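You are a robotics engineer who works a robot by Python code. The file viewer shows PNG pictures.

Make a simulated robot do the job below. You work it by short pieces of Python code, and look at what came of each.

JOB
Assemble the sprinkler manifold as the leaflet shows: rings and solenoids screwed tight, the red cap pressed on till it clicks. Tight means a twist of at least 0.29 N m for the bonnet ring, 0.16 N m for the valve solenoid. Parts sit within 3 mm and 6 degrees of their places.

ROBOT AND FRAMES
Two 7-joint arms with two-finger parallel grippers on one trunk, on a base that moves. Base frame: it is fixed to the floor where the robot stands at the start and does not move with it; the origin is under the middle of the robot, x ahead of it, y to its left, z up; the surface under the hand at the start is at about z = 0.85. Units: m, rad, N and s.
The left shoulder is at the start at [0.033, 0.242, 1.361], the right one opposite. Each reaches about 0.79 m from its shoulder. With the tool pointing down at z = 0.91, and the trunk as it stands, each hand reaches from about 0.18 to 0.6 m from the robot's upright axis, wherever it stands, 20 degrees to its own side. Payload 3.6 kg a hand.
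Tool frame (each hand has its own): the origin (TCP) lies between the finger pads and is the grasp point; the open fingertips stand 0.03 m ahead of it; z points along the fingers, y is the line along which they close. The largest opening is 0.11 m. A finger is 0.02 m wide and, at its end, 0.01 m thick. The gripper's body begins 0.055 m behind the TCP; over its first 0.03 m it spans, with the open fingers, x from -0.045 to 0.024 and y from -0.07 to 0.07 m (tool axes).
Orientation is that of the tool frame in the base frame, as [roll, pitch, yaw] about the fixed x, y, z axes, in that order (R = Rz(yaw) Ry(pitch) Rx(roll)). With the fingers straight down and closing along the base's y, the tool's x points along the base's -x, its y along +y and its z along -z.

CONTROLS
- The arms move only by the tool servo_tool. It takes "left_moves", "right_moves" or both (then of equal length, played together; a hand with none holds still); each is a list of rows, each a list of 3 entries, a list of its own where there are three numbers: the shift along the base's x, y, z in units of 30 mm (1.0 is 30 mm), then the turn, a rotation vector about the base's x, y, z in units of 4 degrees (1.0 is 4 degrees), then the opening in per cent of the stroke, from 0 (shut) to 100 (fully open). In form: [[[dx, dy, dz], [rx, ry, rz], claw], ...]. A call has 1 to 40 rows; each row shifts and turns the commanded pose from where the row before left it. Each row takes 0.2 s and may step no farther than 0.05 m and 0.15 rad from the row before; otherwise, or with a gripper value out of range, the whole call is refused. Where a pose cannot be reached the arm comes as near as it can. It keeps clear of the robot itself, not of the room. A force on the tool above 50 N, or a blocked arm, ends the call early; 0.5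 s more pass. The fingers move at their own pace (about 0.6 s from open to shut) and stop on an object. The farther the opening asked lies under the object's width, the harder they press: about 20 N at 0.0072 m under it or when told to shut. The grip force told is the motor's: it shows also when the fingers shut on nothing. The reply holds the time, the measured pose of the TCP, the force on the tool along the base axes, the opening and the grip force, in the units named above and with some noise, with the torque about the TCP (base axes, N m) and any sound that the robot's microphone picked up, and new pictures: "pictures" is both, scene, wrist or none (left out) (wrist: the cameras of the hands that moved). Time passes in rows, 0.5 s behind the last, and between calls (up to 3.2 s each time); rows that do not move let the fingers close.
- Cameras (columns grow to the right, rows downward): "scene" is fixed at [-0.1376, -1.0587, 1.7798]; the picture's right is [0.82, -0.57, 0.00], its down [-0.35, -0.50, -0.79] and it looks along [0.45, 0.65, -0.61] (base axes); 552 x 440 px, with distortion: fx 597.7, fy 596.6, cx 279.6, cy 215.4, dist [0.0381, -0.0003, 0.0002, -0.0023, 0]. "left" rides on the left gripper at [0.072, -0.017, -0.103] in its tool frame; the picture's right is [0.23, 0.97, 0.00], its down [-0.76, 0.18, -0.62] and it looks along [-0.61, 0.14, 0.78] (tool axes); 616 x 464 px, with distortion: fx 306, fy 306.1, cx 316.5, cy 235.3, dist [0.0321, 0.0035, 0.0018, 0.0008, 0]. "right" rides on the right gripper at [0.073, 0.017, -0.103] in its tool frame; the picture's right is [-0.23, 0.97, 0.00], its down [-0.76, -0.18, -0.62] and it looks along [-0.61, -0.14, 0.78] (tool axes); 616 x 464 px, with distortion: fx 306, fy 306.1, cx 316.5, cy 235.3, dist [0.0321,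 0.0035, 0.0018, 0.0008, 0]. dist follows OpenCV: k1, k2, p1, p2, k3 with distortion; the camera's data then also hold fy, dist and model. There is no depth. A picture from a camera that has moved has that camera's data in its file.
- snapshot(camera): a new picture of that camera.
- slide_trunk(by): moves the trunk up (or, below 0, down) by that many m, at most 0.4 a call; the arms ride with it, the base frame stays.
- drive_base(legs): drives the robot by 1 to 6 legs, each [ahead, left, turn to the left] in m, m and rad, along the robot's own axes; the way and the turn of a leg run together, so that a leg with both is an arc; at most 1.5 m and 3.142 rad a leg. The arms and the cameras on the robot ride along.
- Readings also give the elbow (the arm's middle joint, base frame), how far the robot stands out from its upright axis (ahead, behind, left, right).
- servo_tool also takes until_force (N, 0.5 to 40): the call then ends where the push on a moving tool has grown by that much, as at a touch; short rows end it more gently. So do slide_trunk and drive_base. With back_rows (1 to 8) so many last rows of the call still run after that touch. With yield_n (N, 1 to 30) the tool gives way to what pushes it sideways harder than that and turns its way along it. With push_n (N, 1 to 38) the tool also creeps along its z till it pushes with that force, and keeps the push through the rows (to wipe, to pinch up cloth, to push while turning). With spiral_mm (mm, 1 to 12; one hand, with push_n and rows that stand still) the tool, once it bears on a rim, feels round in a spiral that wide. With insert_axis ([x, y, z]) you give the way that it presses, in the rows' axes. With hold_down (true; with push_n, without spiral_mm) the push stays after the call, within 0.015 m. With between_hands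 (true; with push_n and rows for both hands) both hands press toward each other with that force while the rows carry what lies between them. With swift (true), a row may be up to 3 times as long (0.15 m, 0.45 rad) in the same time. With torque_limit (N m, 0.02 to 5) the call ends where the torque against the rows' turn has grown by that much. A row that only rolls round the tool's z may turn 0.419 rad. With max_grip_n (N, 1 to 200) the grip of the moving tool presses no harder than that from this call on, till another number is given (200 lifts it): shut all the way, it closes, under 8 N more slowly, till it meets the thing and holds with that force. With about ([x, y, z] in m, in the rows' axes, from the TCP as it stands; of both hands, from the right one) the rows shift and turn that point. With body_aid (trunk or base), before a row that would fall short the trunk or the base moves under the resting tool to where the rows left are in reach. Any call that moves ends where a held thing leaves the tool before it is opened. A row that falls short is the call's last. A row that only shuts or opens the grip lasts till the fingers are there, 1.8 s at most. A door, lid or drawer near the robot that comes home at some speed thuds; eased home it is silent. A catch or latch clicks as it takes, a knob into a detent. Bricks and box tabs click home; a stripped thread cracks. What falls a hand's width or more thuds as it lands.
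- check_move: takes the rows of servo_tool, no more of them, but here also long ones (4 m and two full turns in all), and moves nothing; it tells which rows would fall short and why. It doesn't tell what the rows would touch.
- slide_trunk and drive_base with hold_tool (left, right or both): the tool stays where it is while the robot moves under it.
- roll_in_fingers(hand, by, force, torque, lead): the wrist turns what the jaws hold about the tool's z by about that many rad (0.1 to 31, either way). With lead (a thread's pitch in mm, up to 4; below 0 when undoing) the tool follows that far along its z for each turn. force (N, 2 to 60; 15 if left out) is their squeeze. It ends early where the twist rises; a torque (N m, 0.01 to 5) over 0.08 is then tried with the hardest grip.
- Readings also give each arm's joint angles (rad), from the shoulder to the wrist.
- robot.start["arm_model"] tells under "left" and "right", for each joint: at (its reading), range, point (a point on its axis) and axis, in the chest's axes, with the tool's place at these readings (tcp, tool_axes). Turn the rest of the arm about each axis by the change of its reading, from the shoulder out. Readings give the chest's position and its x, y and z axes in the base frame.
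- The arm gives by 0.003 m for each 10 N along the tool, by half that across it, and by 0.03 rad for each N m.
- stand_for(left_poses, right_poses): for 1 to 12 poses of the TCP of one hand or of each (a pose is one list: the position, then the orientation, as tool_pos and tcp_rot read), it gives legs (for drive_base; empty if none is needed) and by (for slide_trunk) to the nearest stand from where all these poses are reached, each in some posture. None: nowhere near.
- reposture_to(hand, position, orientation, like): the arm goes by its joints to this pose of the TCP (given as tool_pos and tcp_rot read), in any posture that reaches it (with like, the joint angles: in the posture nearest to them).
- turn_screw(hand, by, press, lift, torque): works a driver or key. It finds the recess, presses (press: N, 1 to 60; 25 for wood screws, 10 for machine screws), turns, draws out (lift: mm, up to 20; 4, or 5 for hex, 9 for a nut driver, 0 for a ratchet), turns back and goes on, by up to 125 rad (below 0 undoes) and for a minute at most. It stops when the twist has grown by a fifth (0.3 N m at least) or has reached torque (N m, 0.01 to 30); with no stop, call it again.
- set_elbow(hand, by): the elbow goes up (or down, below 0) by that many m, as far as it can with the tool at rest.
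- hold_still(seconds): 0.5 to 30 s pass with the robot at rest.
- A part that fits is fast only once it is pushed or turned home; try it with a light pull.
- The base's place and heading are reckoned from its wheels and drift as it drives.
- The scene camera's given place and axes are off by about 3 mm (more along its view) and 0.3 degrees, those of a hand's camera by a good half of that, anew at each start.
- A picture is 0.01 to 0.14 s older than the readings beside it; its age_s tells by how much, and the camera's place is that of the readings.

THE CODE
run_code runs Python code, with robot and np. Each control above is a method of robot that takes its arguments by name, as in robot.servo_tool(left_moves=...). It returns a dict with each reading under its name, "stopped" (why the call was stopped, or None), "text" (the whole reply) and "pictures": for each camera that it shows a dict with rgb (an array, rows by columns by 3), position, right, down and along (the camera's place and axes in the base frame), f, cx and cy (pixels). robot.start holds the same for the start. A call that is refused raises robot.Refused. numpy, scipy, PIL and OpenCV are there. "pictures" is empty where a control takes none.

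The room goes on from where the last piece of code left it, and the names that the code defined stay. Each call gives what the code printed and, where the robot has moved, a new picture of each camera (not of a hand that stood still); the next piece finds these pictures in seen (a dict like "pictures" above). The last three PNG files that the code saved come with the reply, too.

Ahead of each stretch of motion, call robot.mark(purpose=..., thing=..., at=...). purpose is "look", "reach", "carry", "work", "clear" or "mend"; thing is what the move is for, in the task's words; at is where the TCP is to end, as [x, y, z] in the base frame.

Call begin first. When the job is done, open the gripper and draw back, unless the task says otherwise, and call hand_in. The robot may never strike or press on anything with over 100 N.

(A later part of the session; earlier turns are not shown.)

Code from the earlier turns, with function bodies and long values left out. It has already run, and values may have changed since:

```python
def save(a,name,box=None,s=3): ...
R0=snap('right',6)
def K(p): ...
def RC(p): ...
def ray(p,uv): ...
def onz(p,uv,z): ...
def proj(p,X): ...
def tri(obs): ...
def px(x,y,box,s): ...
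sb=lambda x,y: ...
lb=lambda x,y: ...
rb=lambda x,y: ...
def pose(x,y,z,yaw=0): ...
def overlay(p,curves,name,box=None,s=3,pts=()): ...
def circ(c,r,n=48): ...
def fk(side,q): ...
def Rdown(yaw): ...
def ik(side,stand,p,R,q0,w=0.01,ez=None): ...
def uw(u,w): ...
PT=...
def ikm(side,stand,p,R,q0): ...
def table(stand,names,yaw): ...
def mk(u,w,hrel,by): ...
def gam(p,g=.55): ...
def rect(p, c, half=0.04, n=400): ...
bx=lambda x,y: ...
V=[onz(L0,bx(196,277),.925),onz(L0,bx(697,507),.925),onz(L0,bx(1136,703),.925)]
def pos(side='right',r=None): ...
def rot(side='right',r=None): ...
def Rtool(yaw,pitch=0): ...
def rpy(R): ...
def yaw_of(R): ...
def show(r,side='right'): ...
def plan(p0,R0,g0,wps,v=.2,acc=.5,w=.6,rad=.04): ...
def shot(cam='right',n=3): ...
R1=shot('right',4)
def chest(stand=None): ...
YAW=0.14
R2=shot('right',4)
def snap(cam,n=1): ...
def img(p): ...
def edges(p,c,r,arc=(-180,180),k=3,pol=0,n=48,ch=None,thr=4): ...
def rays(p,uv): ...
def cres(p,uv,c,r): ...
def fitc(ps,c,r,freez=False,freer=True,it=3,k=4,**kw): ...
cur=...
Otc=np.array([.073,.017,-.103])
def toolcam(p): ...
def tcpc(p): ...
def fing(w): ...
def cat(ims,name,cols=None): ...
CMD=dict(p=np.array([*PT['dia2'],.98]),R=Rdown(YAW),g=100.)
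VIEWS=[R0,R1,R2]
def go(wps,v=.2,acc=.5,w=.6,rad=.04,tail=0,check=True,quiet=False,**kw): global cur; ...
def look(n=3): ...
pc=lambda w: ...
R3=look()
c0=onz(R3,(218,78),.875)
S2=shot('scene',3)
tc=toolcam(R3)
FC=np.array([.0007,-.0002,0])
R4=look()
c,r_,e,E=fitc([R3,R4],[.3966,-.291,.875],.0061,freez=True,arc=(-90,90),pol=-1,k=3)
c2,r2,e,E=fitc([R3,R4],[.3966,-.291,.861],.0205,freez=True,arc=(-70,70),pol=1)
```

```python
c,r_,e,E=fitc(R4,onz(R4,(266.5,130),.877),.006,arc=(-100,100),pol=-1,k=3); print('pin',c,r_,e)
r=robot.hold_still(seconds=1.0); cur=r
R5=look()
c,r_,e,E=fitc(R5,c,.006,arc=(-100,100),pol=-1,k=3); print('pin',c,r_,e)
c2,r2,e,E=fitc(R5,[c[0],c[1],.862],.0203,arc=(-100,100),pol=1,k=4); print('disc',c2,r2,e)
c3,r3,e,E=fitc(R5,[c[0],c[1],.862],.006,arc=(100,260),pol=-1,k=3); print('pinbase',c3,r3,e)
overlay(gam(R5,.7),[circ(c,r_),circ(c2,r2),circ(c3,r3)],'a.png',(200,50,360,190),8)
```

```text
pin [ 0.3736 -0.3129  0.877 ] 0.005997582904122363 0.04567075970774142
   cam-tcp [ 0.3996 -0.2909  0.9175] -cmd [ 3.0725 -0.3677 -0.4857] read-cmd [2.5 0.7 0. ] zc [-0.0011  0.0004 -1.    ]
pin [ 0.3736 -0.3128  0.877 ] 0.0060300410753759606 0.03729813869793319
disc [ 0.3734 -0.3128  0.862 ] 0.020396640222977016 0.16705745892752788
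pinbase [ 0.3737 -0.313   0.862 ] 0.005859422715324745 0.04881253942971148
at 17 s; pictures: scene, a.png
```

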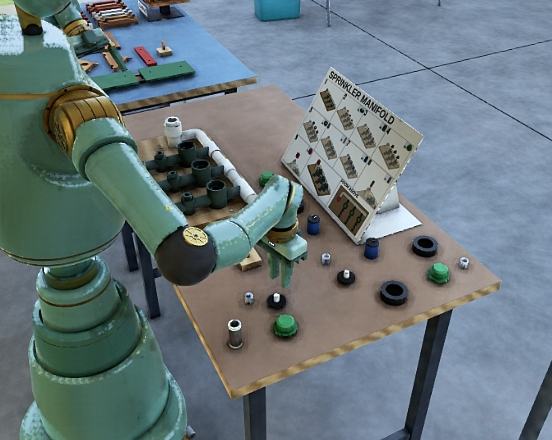

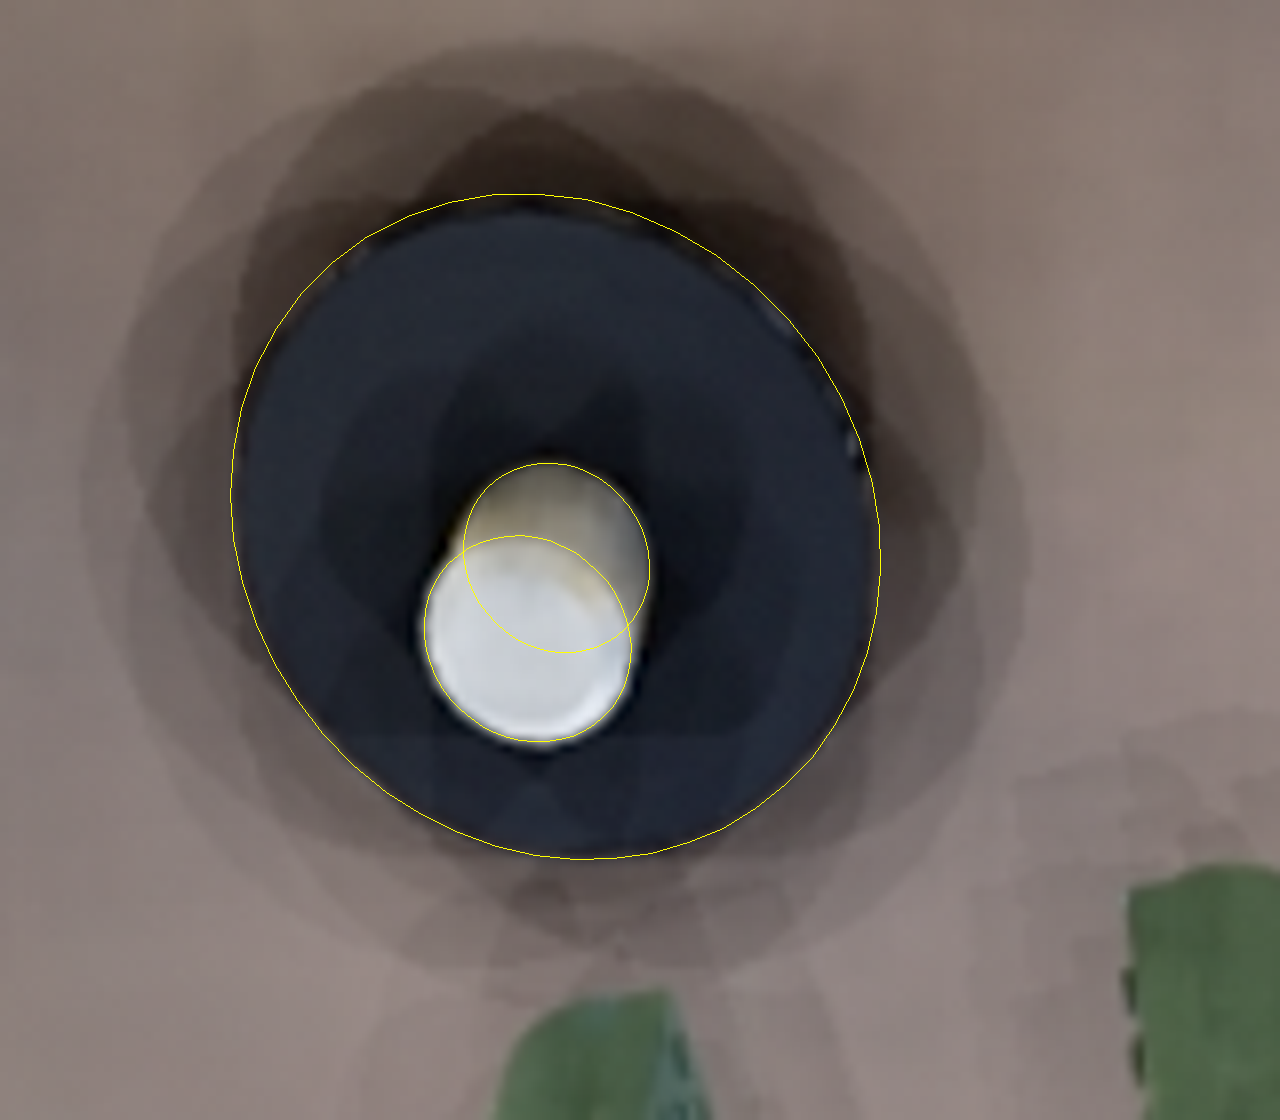

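```python
ims=[]
for p,uv in [(R1,(377,85)),(R2,px(1353,155,(130,0),4)),(R3,(527,45)),(R4,(594,153))]:
    c0=onz(p,uv,.886)
    c,r_,e,E=fitc(p,c0,.0048,arc=(-180,180),pol=-1,k=2.5,ch=[.5,.8,-.3]); print(c,round(r_,5),round(e,3),'view',((c-p['position'])/(p['position'][2]-c[2]))[:2],'cam-read',(tcpc(p)[0]-p['tcp'])*1000)
    u,v=proj(p,c)[0].astype(int); ims.append(overlay(gam(p,.7),[circ(c,r_)],None,(u-30,v-25,u+30,v+25),8))
cat(ims,'a.png',2)
```

```text
[ 0.3938 -0.1649  0.886 ] 0.00469 0.186 view [0.2572 0.1222] cam-read [-0.5673 -0.6835  0.4057]
[ 0.3955 -0.1637  0.886 ] 0.00505 0.05 view [0.1447 0.4006] cam-read [ 2.6744 -0.045   0.7318]
[ 0.3942 -0.1639  0.886 ] 0.00497 0.066 view [0.1765 0.5594] cam-read [0.1646 0.9302 1.124 ]
[ 0.3945 -0.1657  0.886 ] 0.00491 0.062 view [0.5182 0.884 ] cam-read [ 0.5011 -0.9907 -0.4972]
at 17 s; pictures: a.png
```

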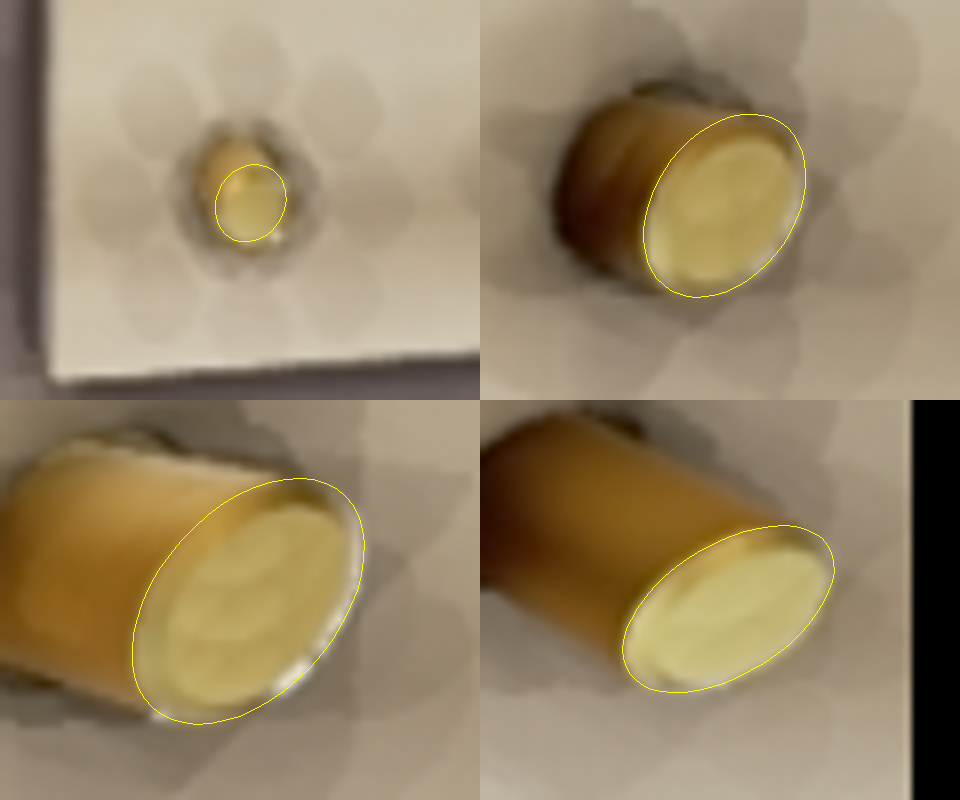

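```python
def fcen(p): return p['tc']+p['Rc']@FC
def intool(p,X): return p['Rc'].T@(np.array(X)-p['tc'])
robot.mark(purpose='reach',thing='diaphragm',at=[0.3736,-0.3128,0.90])
tgt=np.array([.3736,-.3128,.877+.023]); d=tgt-fcen(R5); P=CMD['p']+d
go([(P+[0,0,.014],None,pc(.026)),(P,None,pc(.022))],v=.08,acc=.25,rad=.012,tail=1)
R6=look()
c,r_,e,E=fitc(R6,[.3736,-.3128,.877],.006,arc=(-80,80),pol=-1,k=5); print('pin',c,r_,e,intool(R6,c))
c3,r3,e,E=fitc(R6,[c[0],c[1],.862],.006,arc=(100,260),pol=-1,k=3); print('pinbase',c3,r3,e,intool(R6,c3))
overlay(gam(R6,.7),[circ(c,r_),circ(c3,r3)],'a.png',(240,110,400,250),8)
```

```text
t17.8 stop=None pos=[ 0.3728 -0.3113  0.9004] yaw=0.143 z=[-0.001  0.    -1.   ] F=[0.0, 0.0, 0.0] M=[0.0, -0.01, -0.02] w=0.0227 gf=0.1
   q [-0.276, 1.473, -0.155, 2.026, 1.621, -1.363, 0.761] el [0.1321, -0.4161, 1.2196] chest [0.0978, 0.1336, 1.2624]
    right joints allow a turn about the tool's z of : [2.094, -3.665]
   cam-tcp [ 0.3734 -0.3126  0.9012] -cmd [ 2.2212 -0.4696  0.7268] read-cmd [ 1.6086  0.8336 -0.0851] zc [ 0.0002  0.0009 -1.    ]
pin [ 0.3742 -0.3131  0.877 ] 0.005784427507302089 0.056752625718112064 [-0.0007 -0.0006  0.0242]
pinbase [ 0.3743 -0.3132  0.862 ] 0.006054636455680515 0.051442346527970445 [-0.0008 -0.0008  0.0392]
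at 18 s; pictures: scene, right, a.png
```

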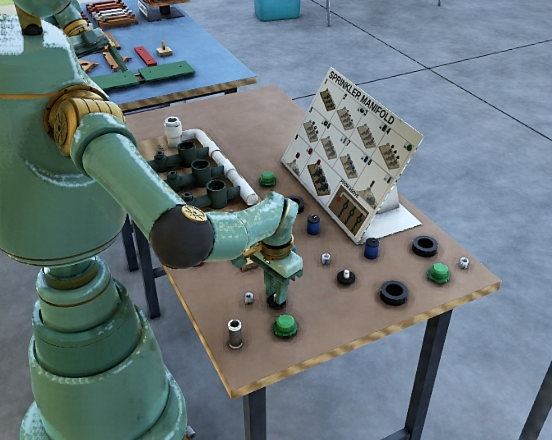

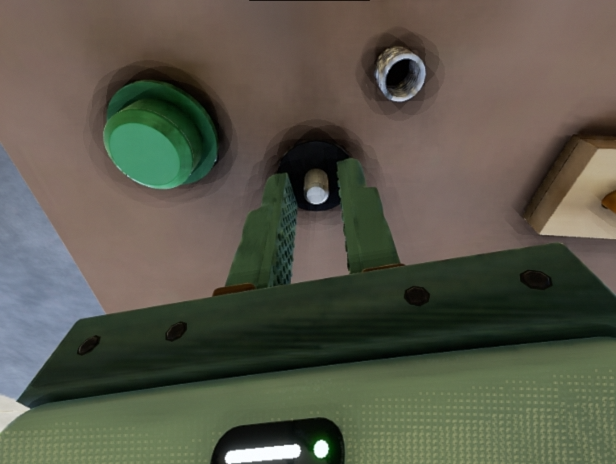

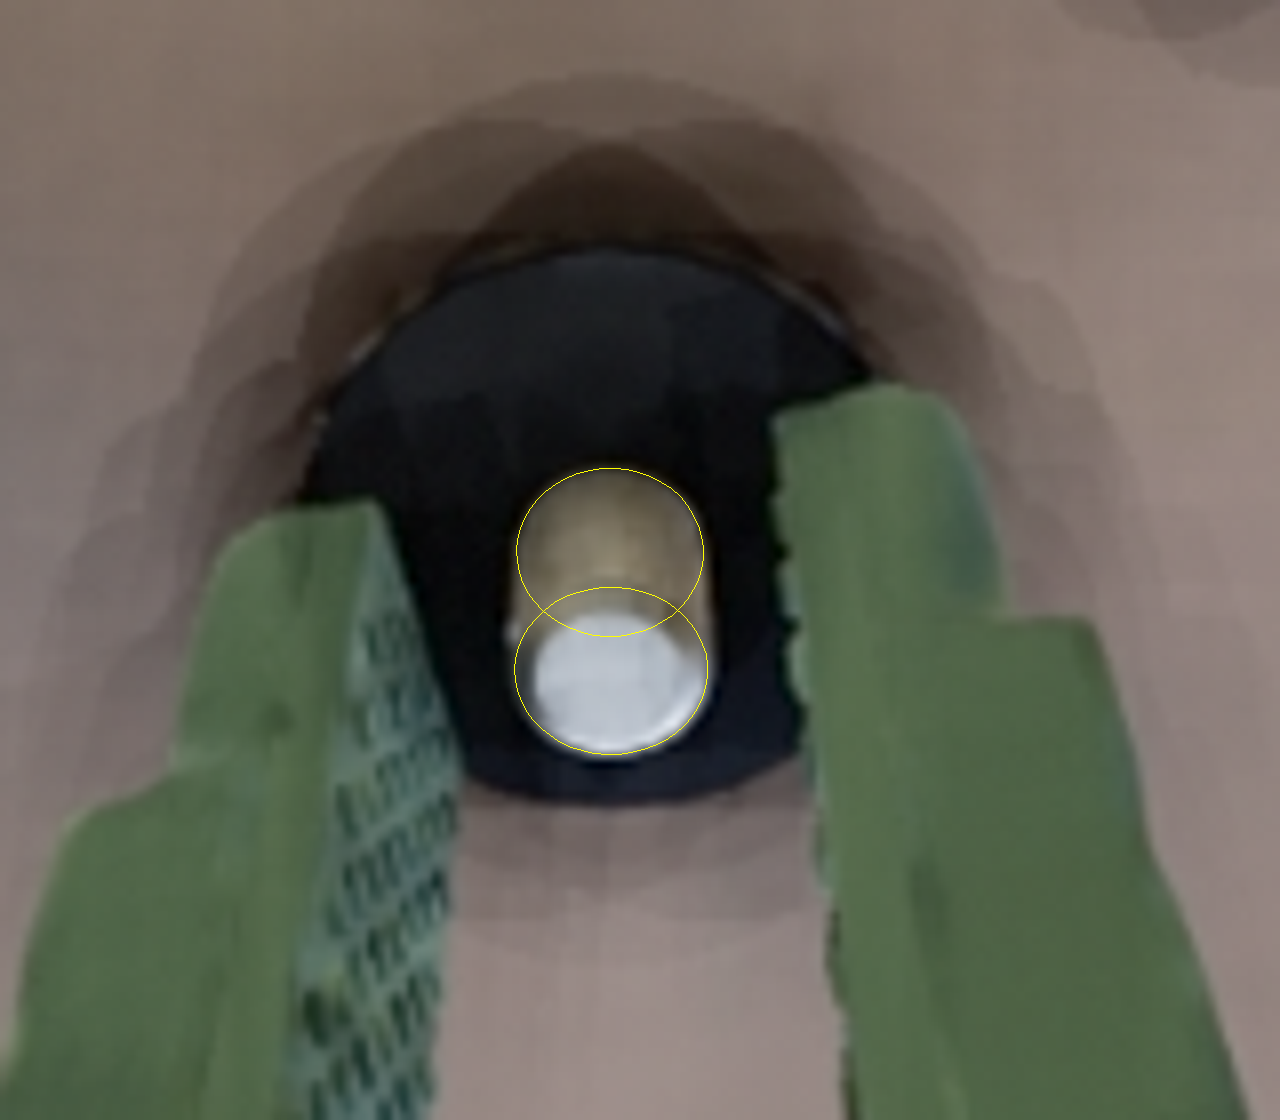

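```python
def grip(g,n=1,**kw):
    global cur
    r=robot.servo_tool(right_moves=[[[0,0,0],[0,0,0],g]]*n,**kw); cur=r; CMD['g']=g; show(r); return r
def gripmove(d,g,**kw):
    """small centring shift, then shut, in one call"""
    global cur
    rows=[[list(map(float,np.array(d)/.03)),[0,0,0],CMD['g']],[[0,0,0],[0,0,0],g],[[0,0,0],[0,0,0],g]]
    r=robot.servo_tool(right_moves=rows,**kw); cur=r; CMD['g']=g; CMD['p']=CMD['p']+d; show(r); return r
gripmove([.0009,-.0003,-.001],0,max_grip_n=18)
R7=look()
c,r_,e,E=fitc(R7,[.3742,-.3131,.877],.006,arc=(-60,60),pol=-1,k=4,freer=False); print('pin',c,r_,e,intool(R7,c))
c3,r3,e,E=fitc(R7,[c[0],c[1],.862],.006,arc=(120,240),pol=-1,k=3,freer=False); print('pinbase',c3,r3,e,intool(R7,c3))
overlay(gam(R7,.7),[circ(c,r_),circ(c3,r3),circ(c3,.0203)],'a.png',(240,110,400,250),8)
P=CMD['p']; H=np.array([.4386,.054,.985])
print(robot.check_move(right_moves=plan(P,CMD['R'],0,[(P+[0,0,.07],None,0),([.43,-.03,1.0],None,0),(H,None,0)]))['text'])
```

```text
t19.0 stop=None pos=[ 0.3728 -0.3123  0.8993] yaw=0.143 z=[-0.002  0.    -1.   ] F=[-0.4, 0.2, 0.5] M=[0.05, -0.02, 0.02] w=0.0108 gf=17.6
   q [-0.26, 1.457, -0.162, 2.021, 1.621, -1.381, 0.761] el [0.1333, -0.4174, 1.2104] chest [0.0979, 0.1337, 1.2624]
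    right joints allow a turn about the tool's z of : [2.094, -3.665]
    right_mean force : [0.61, -0.33, -0.18]
   cam-tcp [ 0.3748 -0.3118  0.8994] -cmd [ 2.7207  0.6688 -0.1085] read-cmd [ 0.7086  0.1336 -0.1851] zc [-0.0017 -0.0002 -1.    ]
pin [ 0.3742 -0.3121  0.877 ] 0.006 0.06309299858724746 [ 0.0006 -0.0002  0.0224]
pinbase [ 0.3745 -0.3122  0.862 ] 0.006 0.0523095148863284 [ 0.0003 -0.0003  0.0374]
every row is in reach
at 19 s; pictures: scene, right, a.png
```

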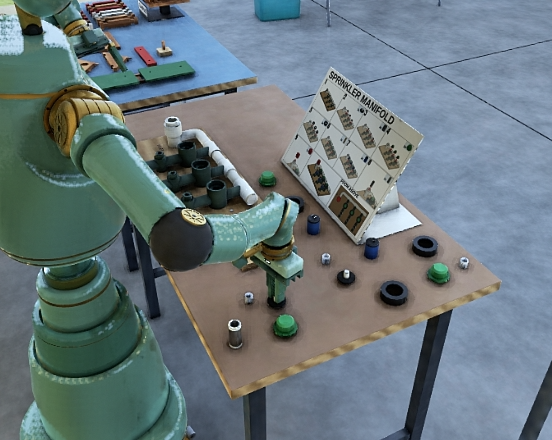

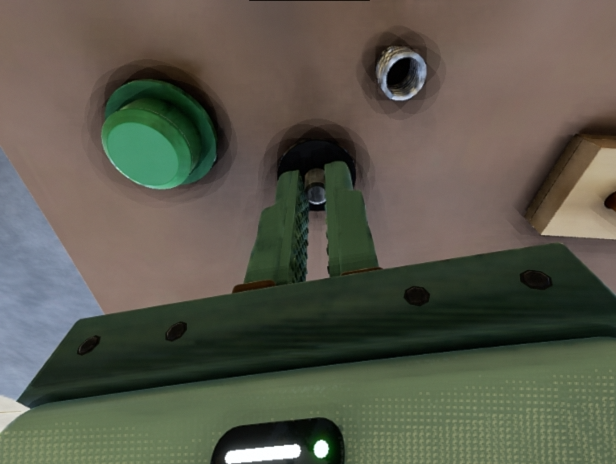

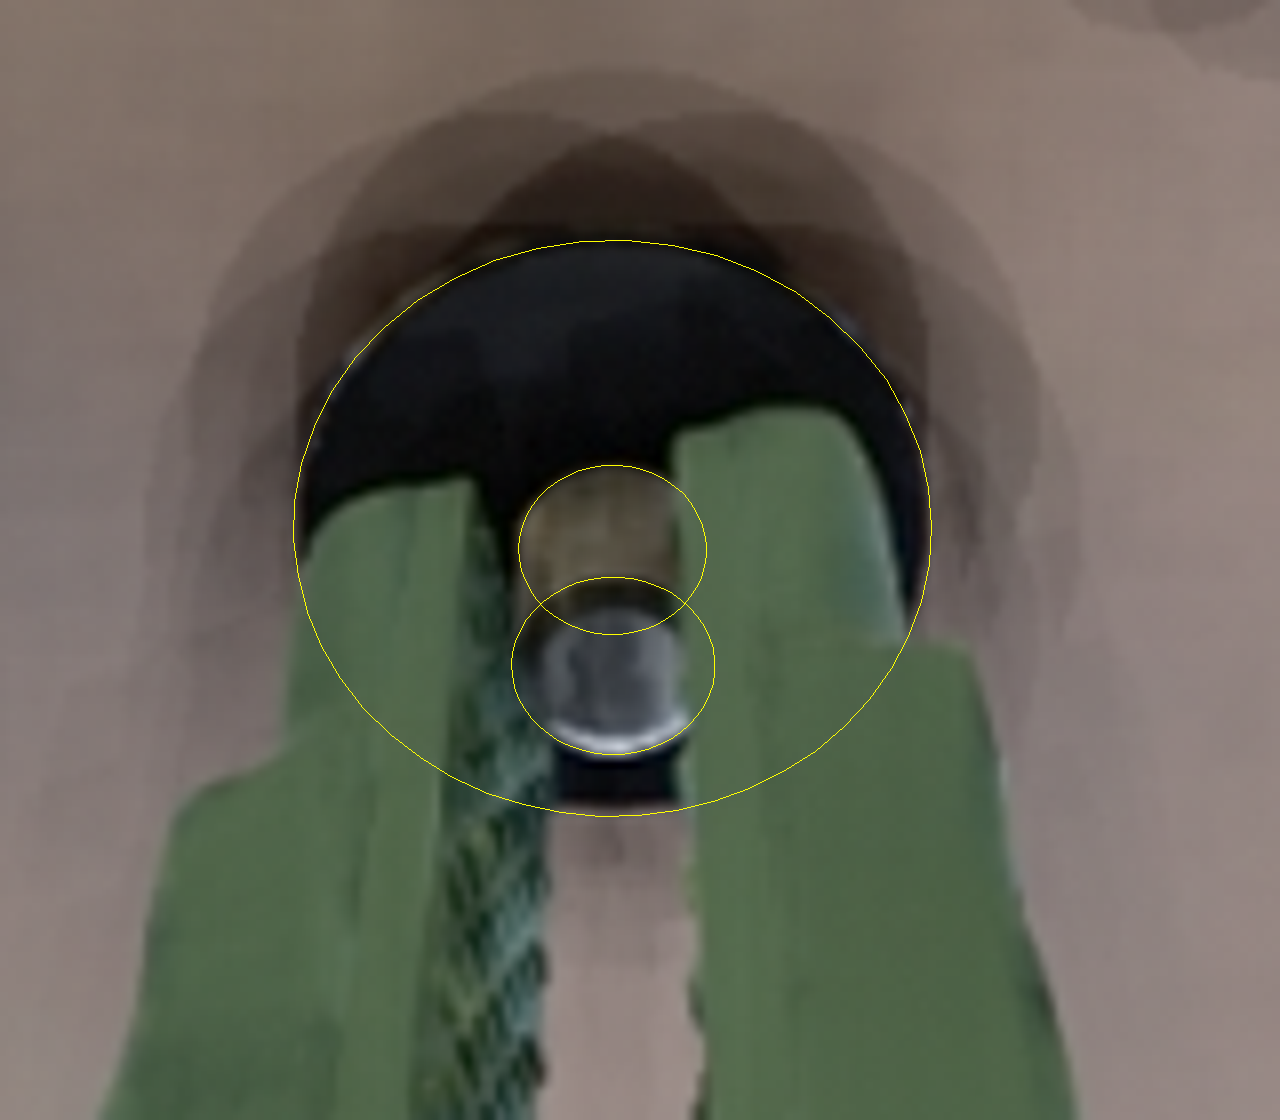

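```python
robot.mark(purpose='carry',thing='diaphragm into the first valve',at=[0.439,0.054,0.955])
P=CMD['p']
go([(P+[0,0,.07],None,0),([.432,-.005,1.0],None,0)],v=.22,tail=1)
R8=look()
ims=[]
for v in V[:2]:
    c,r_,e,E=fitc(R8,v,.0203,arc=(-180,180),pol=1,k=5); print('bore',c,r_,e)
    c2,r2,e,E=fitc(R8,c,.025,arc=(-100,100),pol=0,k=3); print('outer',c2,r2,e)
    ims+=[circ(c,r_),circ(c2,r2)]
overlay(gam(R8,.55),ims,'a.png',(240,60,616,260),4.2)
```

```text
t22.6 stop=None pos=[ 0.4329 -0.0043  0.9988] yaw=0.141 z=[-0.001  0.    -1.   ] F=[0.3, -0.1, -0.1] M=[-0.03, -0.01, -0.01] w=0.0105 gf=17.7
   q [1.114, 0.66, -1.197, 2.149, 2.044, -2.278, 2.051] el [0.3511, -0.2765, 1.1296] chest [0.0988, 0.1358, 1.2601]
    right joints allow a turn about the tool's z of : [1.047, -5.411]
   cam-tcp [ 0.4348 -0.0051  0.9994] -cmd [ 2.8494 -0.1285 -0.6412] read-cmd [ 0.9  0.7 -1.2] zc [ 0.0007 -0.0007 -1.    ]
bore [0.4416 0.055  0.925 ] 0.02085762191021184 0.13995959580297493
outer [0.4422 0.0552 0.925 ] 0.025050163429101786 0.0744524644775875
bore [0.4568 0.1639 0.925 ] 0.020729435477921745 0.13724886437937145
outer [0.4563 0.1648 0.925 ] 0.02604987456747245 0.06296944569231244
at 23 s; pictures: scene, right, a.png
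```

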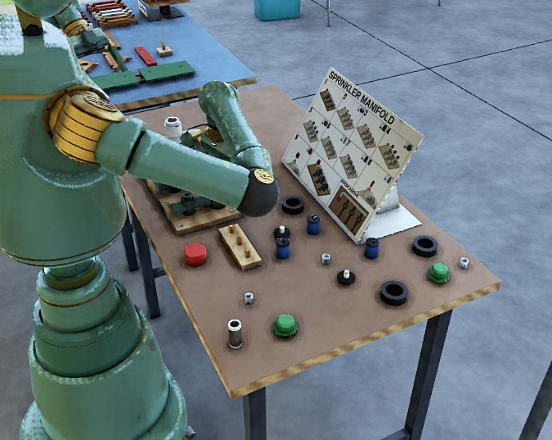

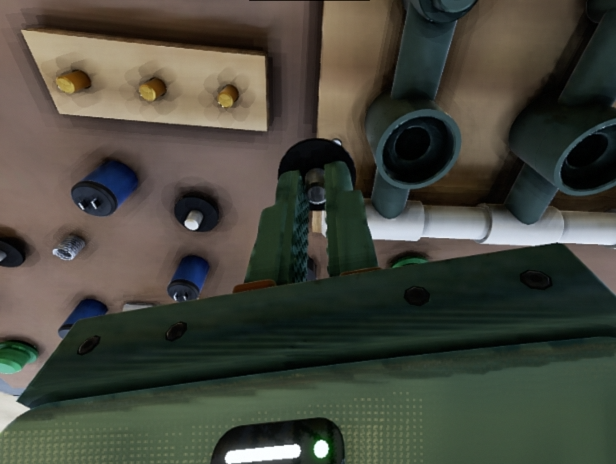

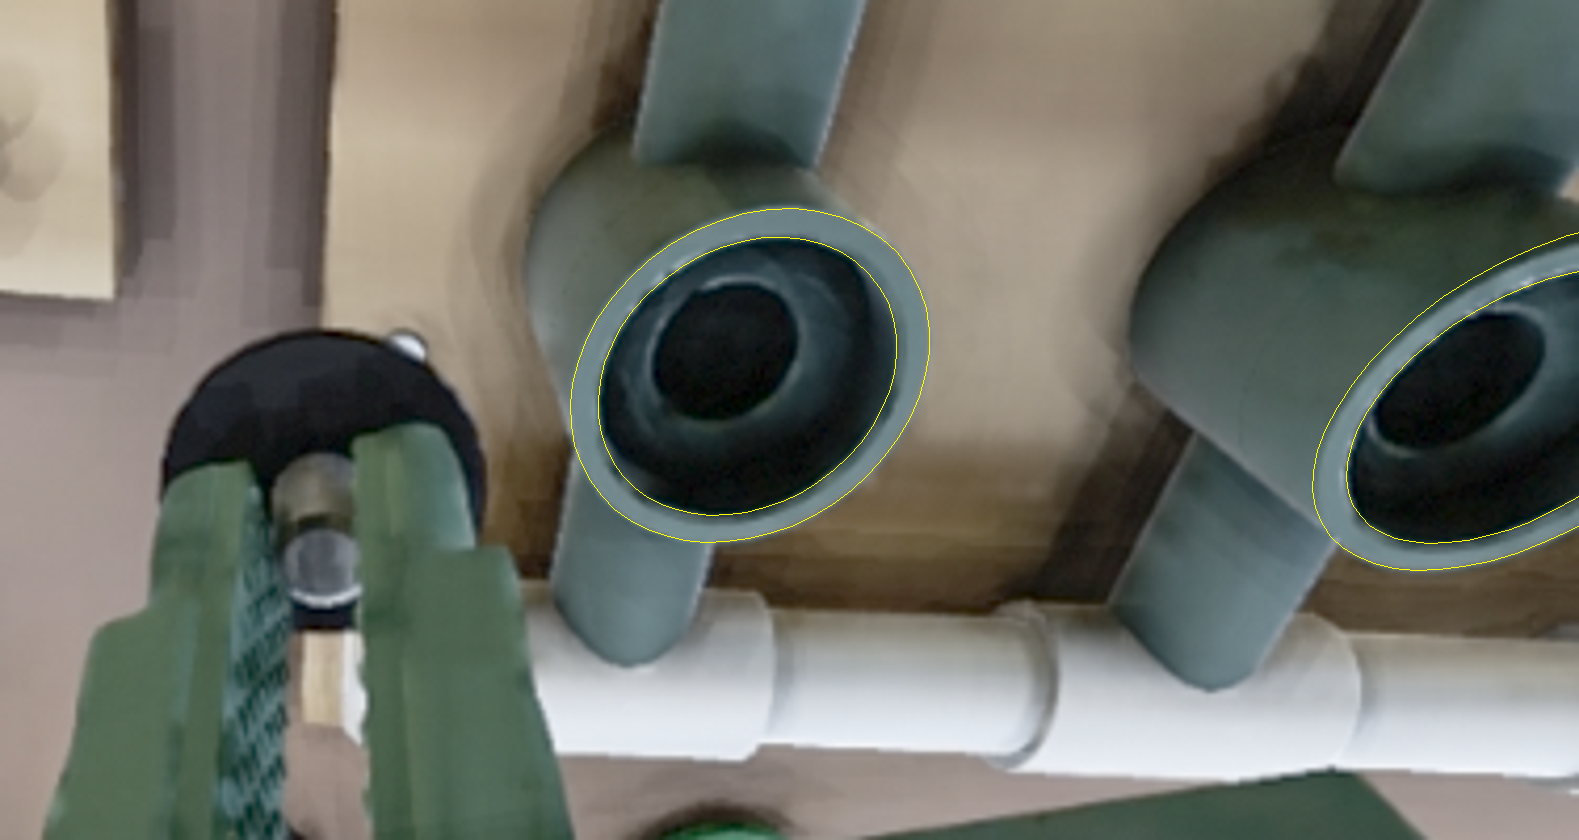

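```python
V1=np.array([.4418,.055,.925])
held=np.array([.0004,-.0003,.0374])   # disc top in tool frame
d=V1+[0,0,.010]-(R8['tc']+R8['Rc']@held); P=CMD['p']+d
go([(P+[0,0,.018],None,0),(P,None,0)],v=.1,acc=.3,rad=.02,tail=1)
R9=look()
X=R9['tc']+R9['Rc']@held; print('disc',X)
c,r_,e,E=fitc(R9,V1,.0208,arc=(120,240),pol=1,k=4,freer=False); print('bore',c,r_,e)
c2,r2,e,E=fitc(R9,V1,.0252,arc=(110,250),pol=0,k=4,freer=False); print('outer',c2,r2,e)
overlay(gam(R9,.55),[circ(V1,.0208),circ(V1,.0252),(circ(X,.02),'red')],'a.png',(240,90,400,230),9)
L=shot('left',3); save(gam(L,.6)['rgb'][::-1,::-1],'b.png',(290,230,420,340),9)
```

```text
t24.3 stop=None pos=[0.4385 0.0556 0.9711] yaw=0.141 z=[-0.001  0.001 -1.   ] F=[-0.7, 0.3, -1.0] M=[0.01, 0.03, 0.0] w=0.0105 gf=17.0
   q [1.084, 0.459, -1.253, 2.004, 1.934, -2.271, 2.087] el [0.3675, -0.2188, 1.1089] chest [0.0988, 0.1358, 1.2603]
    right joints allow a turn about the tool's z of : [1.047, -5.411]
   cam-tcp [0.4415 0.0558 0.9709] -cmd [ 2.2732  0.3006 -2.1538] read-cmd [-0.7766  0.0933 -1.9413] zc [-0.0014  0.0017 -1.    ]
disc [0.4411 0.0555 0.9335]
bore [0.44   0.0555 0.925 ] 0.0208 0.09902453570028238
outer [0.4414 0.055  0.925 ] 0.0252 0.08619729839136336
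at 24 s; pictures: scene, right, a.png, b.png
```

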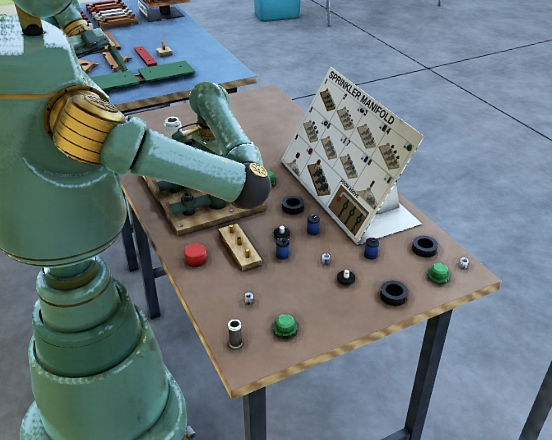

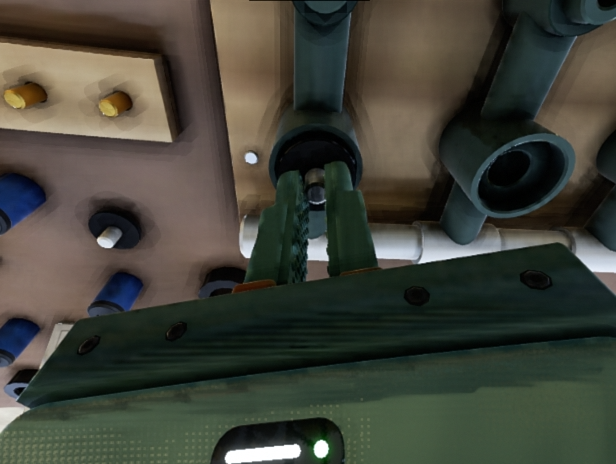

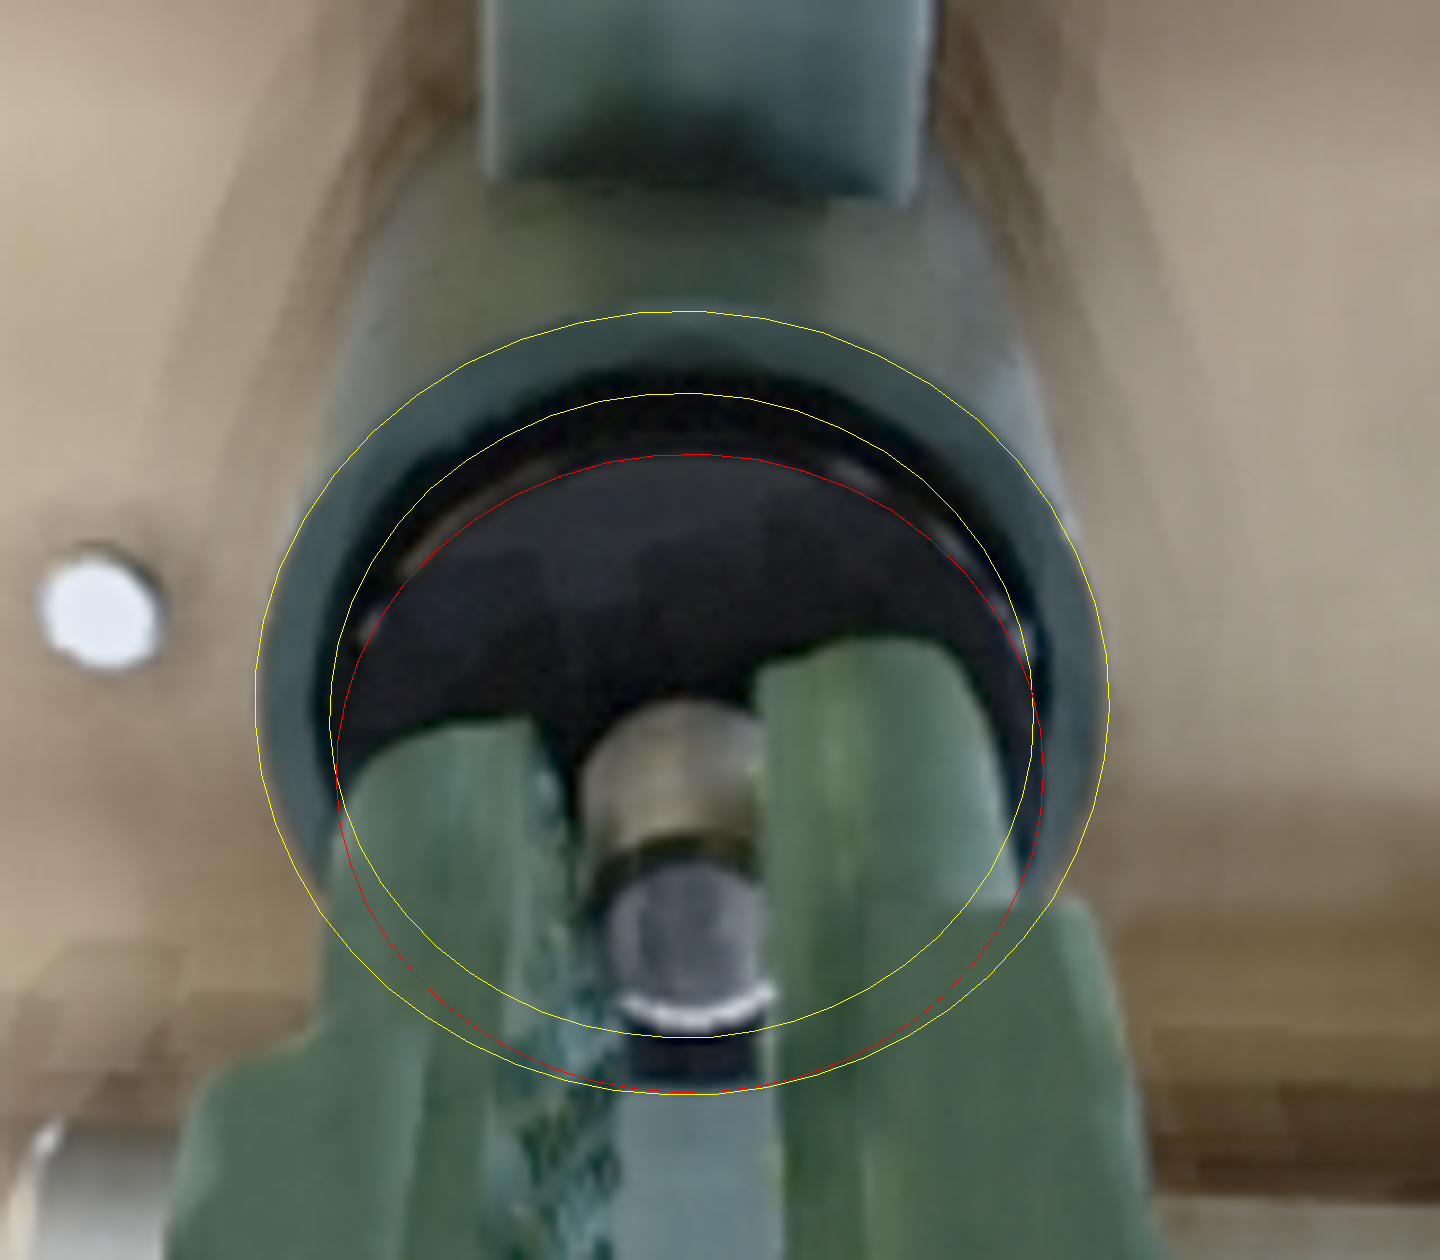

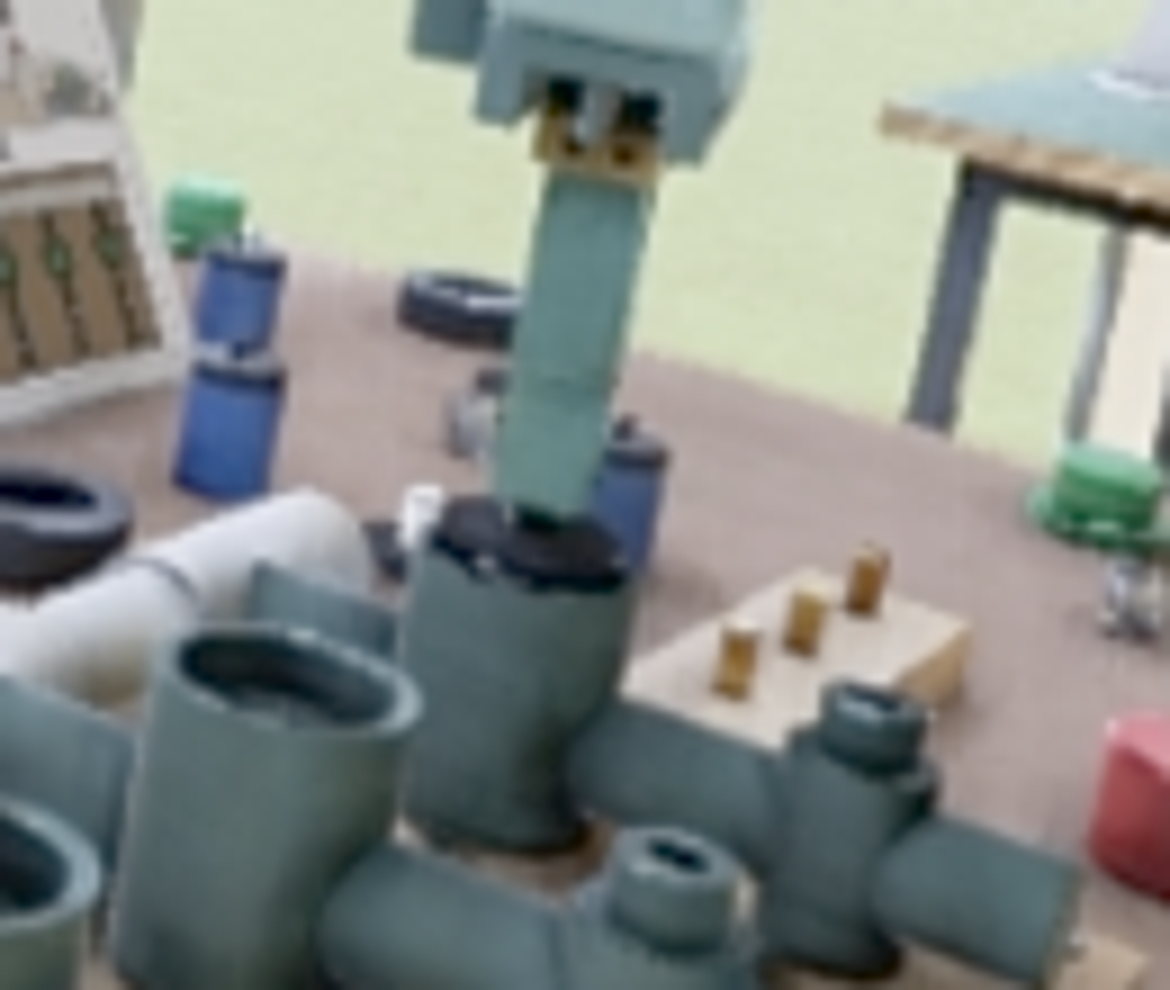

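```python
def down(dz,d=(0,0),F=2.5,step=.003,tail=0,**kw):
    global cur
    n=int(np.ceil(dz/step)); g=CMD['g']
    rows=[[[d[0]/.03*(i==0),d[1]/.03*(i==0),-dz/n/.03],[0,0,0],g] for i in range(n)]+[[[0,0,0],[0,0,0],g]]*tail
    p0=pos().copy(); r=robot.servo_tool(right_moves=rows,until_force=F,**kw); cur=r
    if r['stopped']: CMD['p']=CMD['p']+[d[0],d[1],pos()[2]-p0[2]]
    else: CMD['p']=CMD['p']+[d[0],d[1],-dz]
    show(r); print('   went',(pos()-p0)*1000); return r
down(.021,(.0002,-.0005))
R10=look()
X=R10['tc']+R10['Rc']@held; print('disc',X)
c2,r2,e,E=fitc(R10,V1,.0252,arc=(110,250),pol=0,k=4,freer=False); print('outer',c2,r2,e)
overlay(gam(R10,.55),[circ(c2,.0208),circ(c2,.0252),(circ(X,.006),'red')],'a.png',(240,110,400,250),8)
L=shot('left',3); save(gam(L,.6)['rgb'][::-1,::-1],'b.png',(290,230,420,340),7)
```

```text
t25.6 stop=stopped in row 4 (right hand): the force on the tool changed by as much as was asked; the commanded pose now lies on the row's line, as far along as the tool got pos=[0.4399 0.0549 0.9663] yaw=0.141 z=[-0.001  0.001 -1.   ] F=[0.3, 0.6, -0.7] M=[-0.01, -0.01, 0.0] w=0.0107 gf=18.0
   q [1.07, 0.459, -1.253, 1.998, 1.913, -2.262, 2.073] el [0.3654, -0.222, 1.1031] chest [0.0987, 0.1358, 1.2603]
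    right joints allow a turn about the tool's z of : [1.047, -5.236]
    stopped in row 4 (right hand) : the force on the tool changed by as much as was asked; the commanded pose now lies on the row's line, as far along as the tool got
   went [ 1.4 -0.7 -4.8]
   cam-tcp [0.441  0.0567 0.9664] -cmd [ 1.5093  1.6786 -1.8814] read-cmd [ 0.4234 -0.1067 -1.9413] zc [ 0.001   0.0026 -1.    ]
disc [0.4407 0.0564 0.929 ]
outer [0.4438 0.0545 0.925 ] 0.0252 0.2662317102971289
at 26 s; pictures: scene, right, a.png, b.png
```

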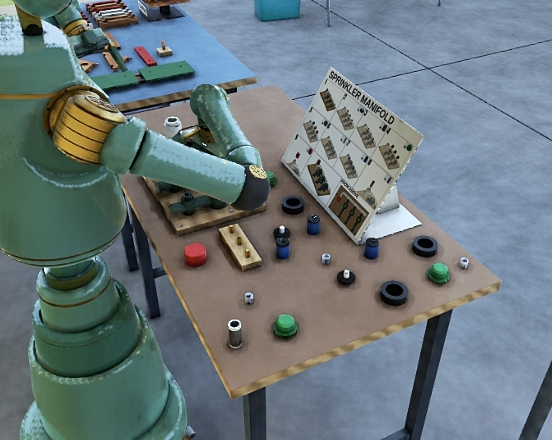

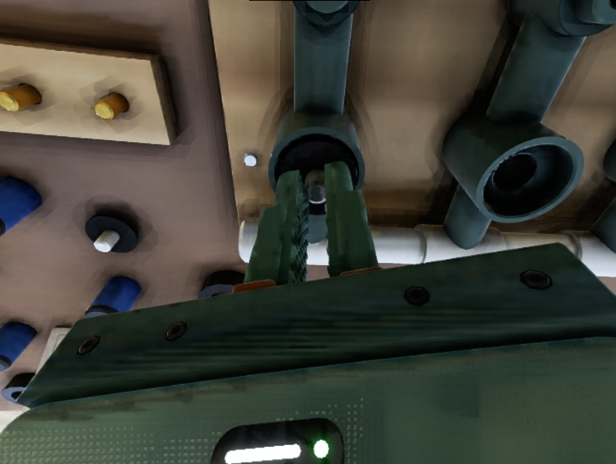

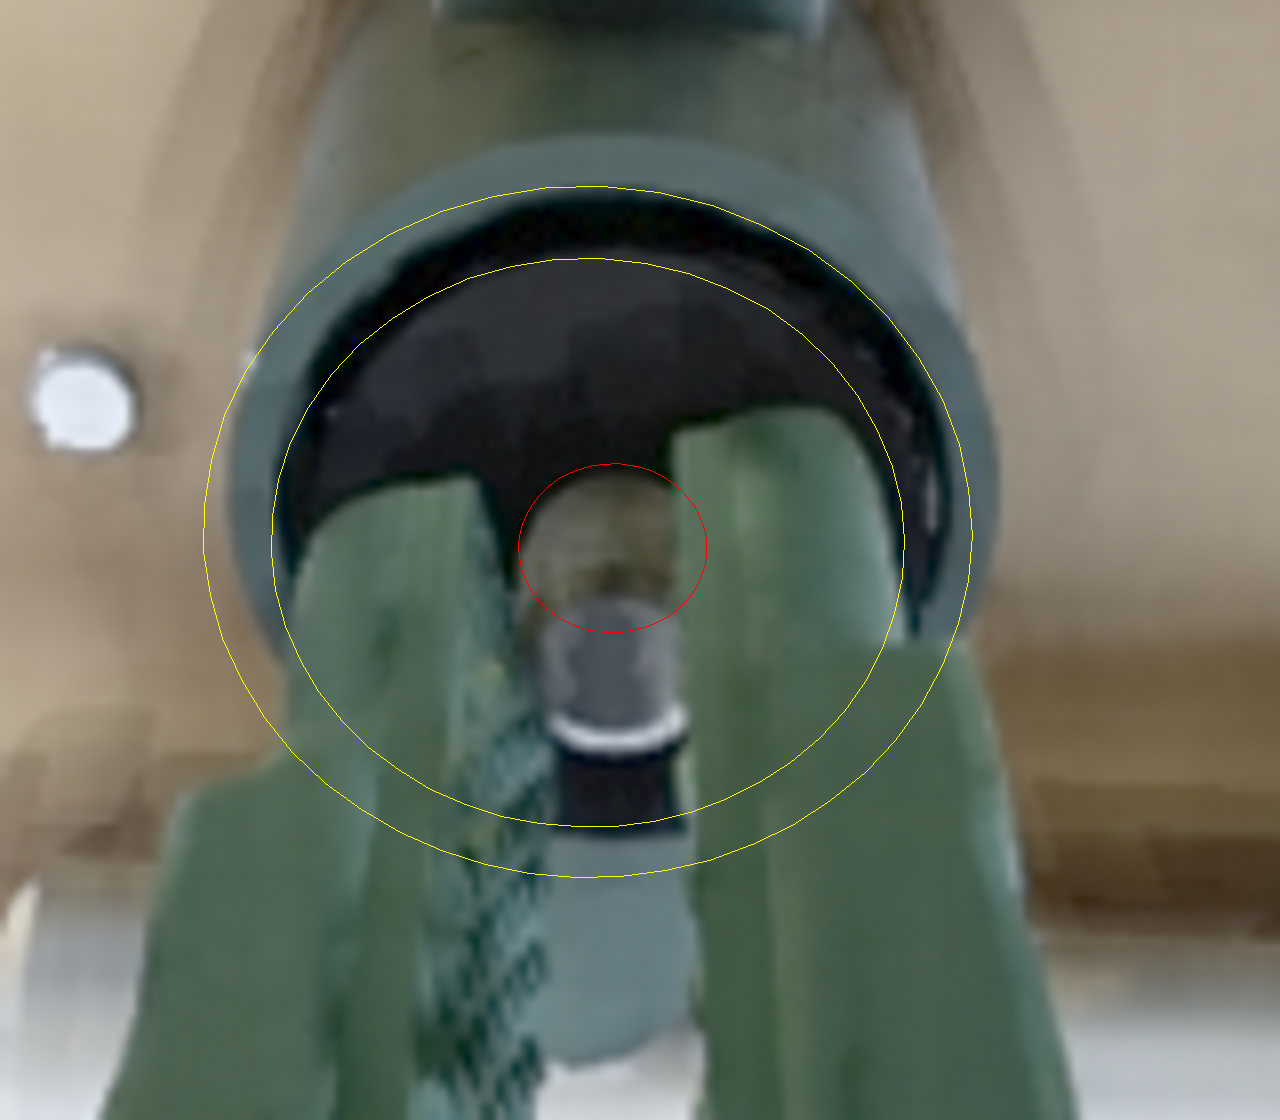

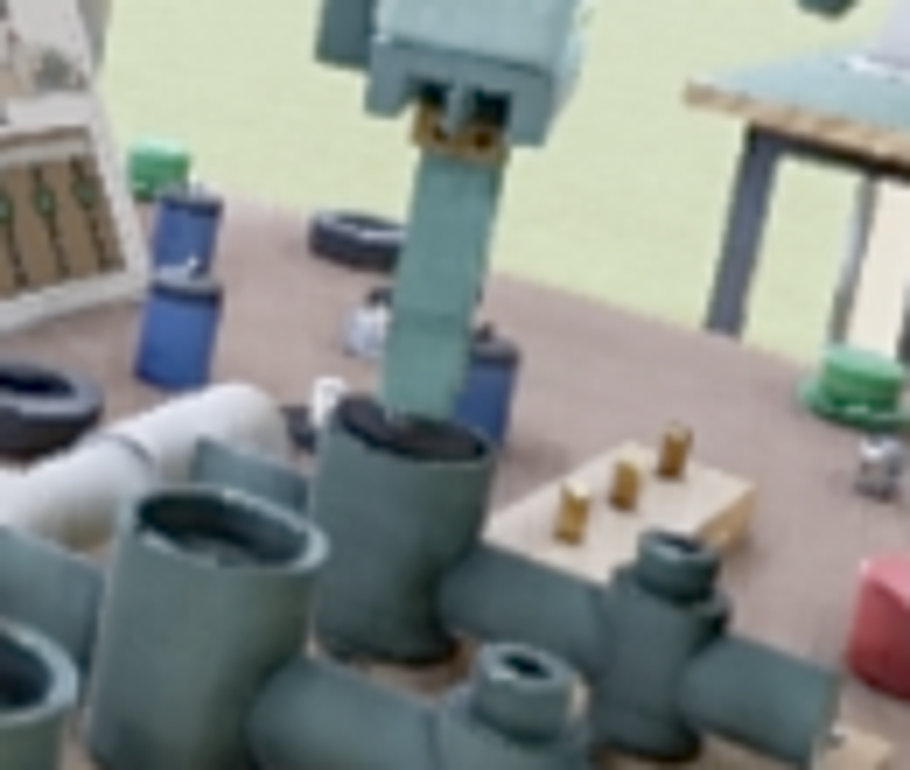

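```python
c2,r2,e,E=fitc(R10,[.4407,.0562,.925],.0252,arc=(80,280),pol=0,k=2,freer=True); print('outer',c2,r2,e)
c3,r3,e,E=fitc(R10,[.4407,.0562,.925],.022,arc=(100,260),pol=1,k=2,freer=True); print('inner',c3,r3,e)
print(intool(R10,c2))
for p in (R8,R9,R10):
    for v in ([.4418,.055,.925],[.4568,.1639,.925]):
        if v[1]<.1 and p is not R8: continue
        c,r_,e,E=fitc(p,v,.0208,arc=(-100,100),pol=1,k=4); co,ro,eo,E=fitc(p,c,.0253,arc=(-100,100),pol=0,k=2);print(c,round(r_,5),round(e,3),co,round(ro,5),round(eo,3))
ims=[overlay(gam(p,.4),[],None,(265,120,370,225),7) for p in (R8,R10)]
ims+=[overlay(gam(R9,.4),[],None,(470,115,590,225),6),overlay(gam(R10,.4),[circ(c2,r2),circ(c3,r3)],None,(265,120,370,225),7)]
cat(ims,'a.png',2)
```

```text
outer [0.4406 0.0564 0.925 ] 0.025017225791666983 0.05402806985994879
inner [0.4409 0.0565 0.925 ] 0.021965135497391965 0.0503260955075132
[ 0.0005 -0.0003  0.0414]
[0.4427 0.055  0.925 ] 0.02128 0.179 [0.4422 0.0552 0.925 ] 0.02505 0.066
[0.4588 0.1638 0.925 ] 0.019 0.131 [0.4565 0.1647 0.925 ] 0.02579 0.033
[0.4555 0.1625 0.925 ] 0.02133 0.18 [0.4561 0.1639 0.925 ] 0.02492 0.046
[0.4553 0.1652 0.925 ] 0.02088 0.05 [0.4562 0.1661 0.925 ] 0.02504 0.055
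at 26 s; pictures: a.png
```

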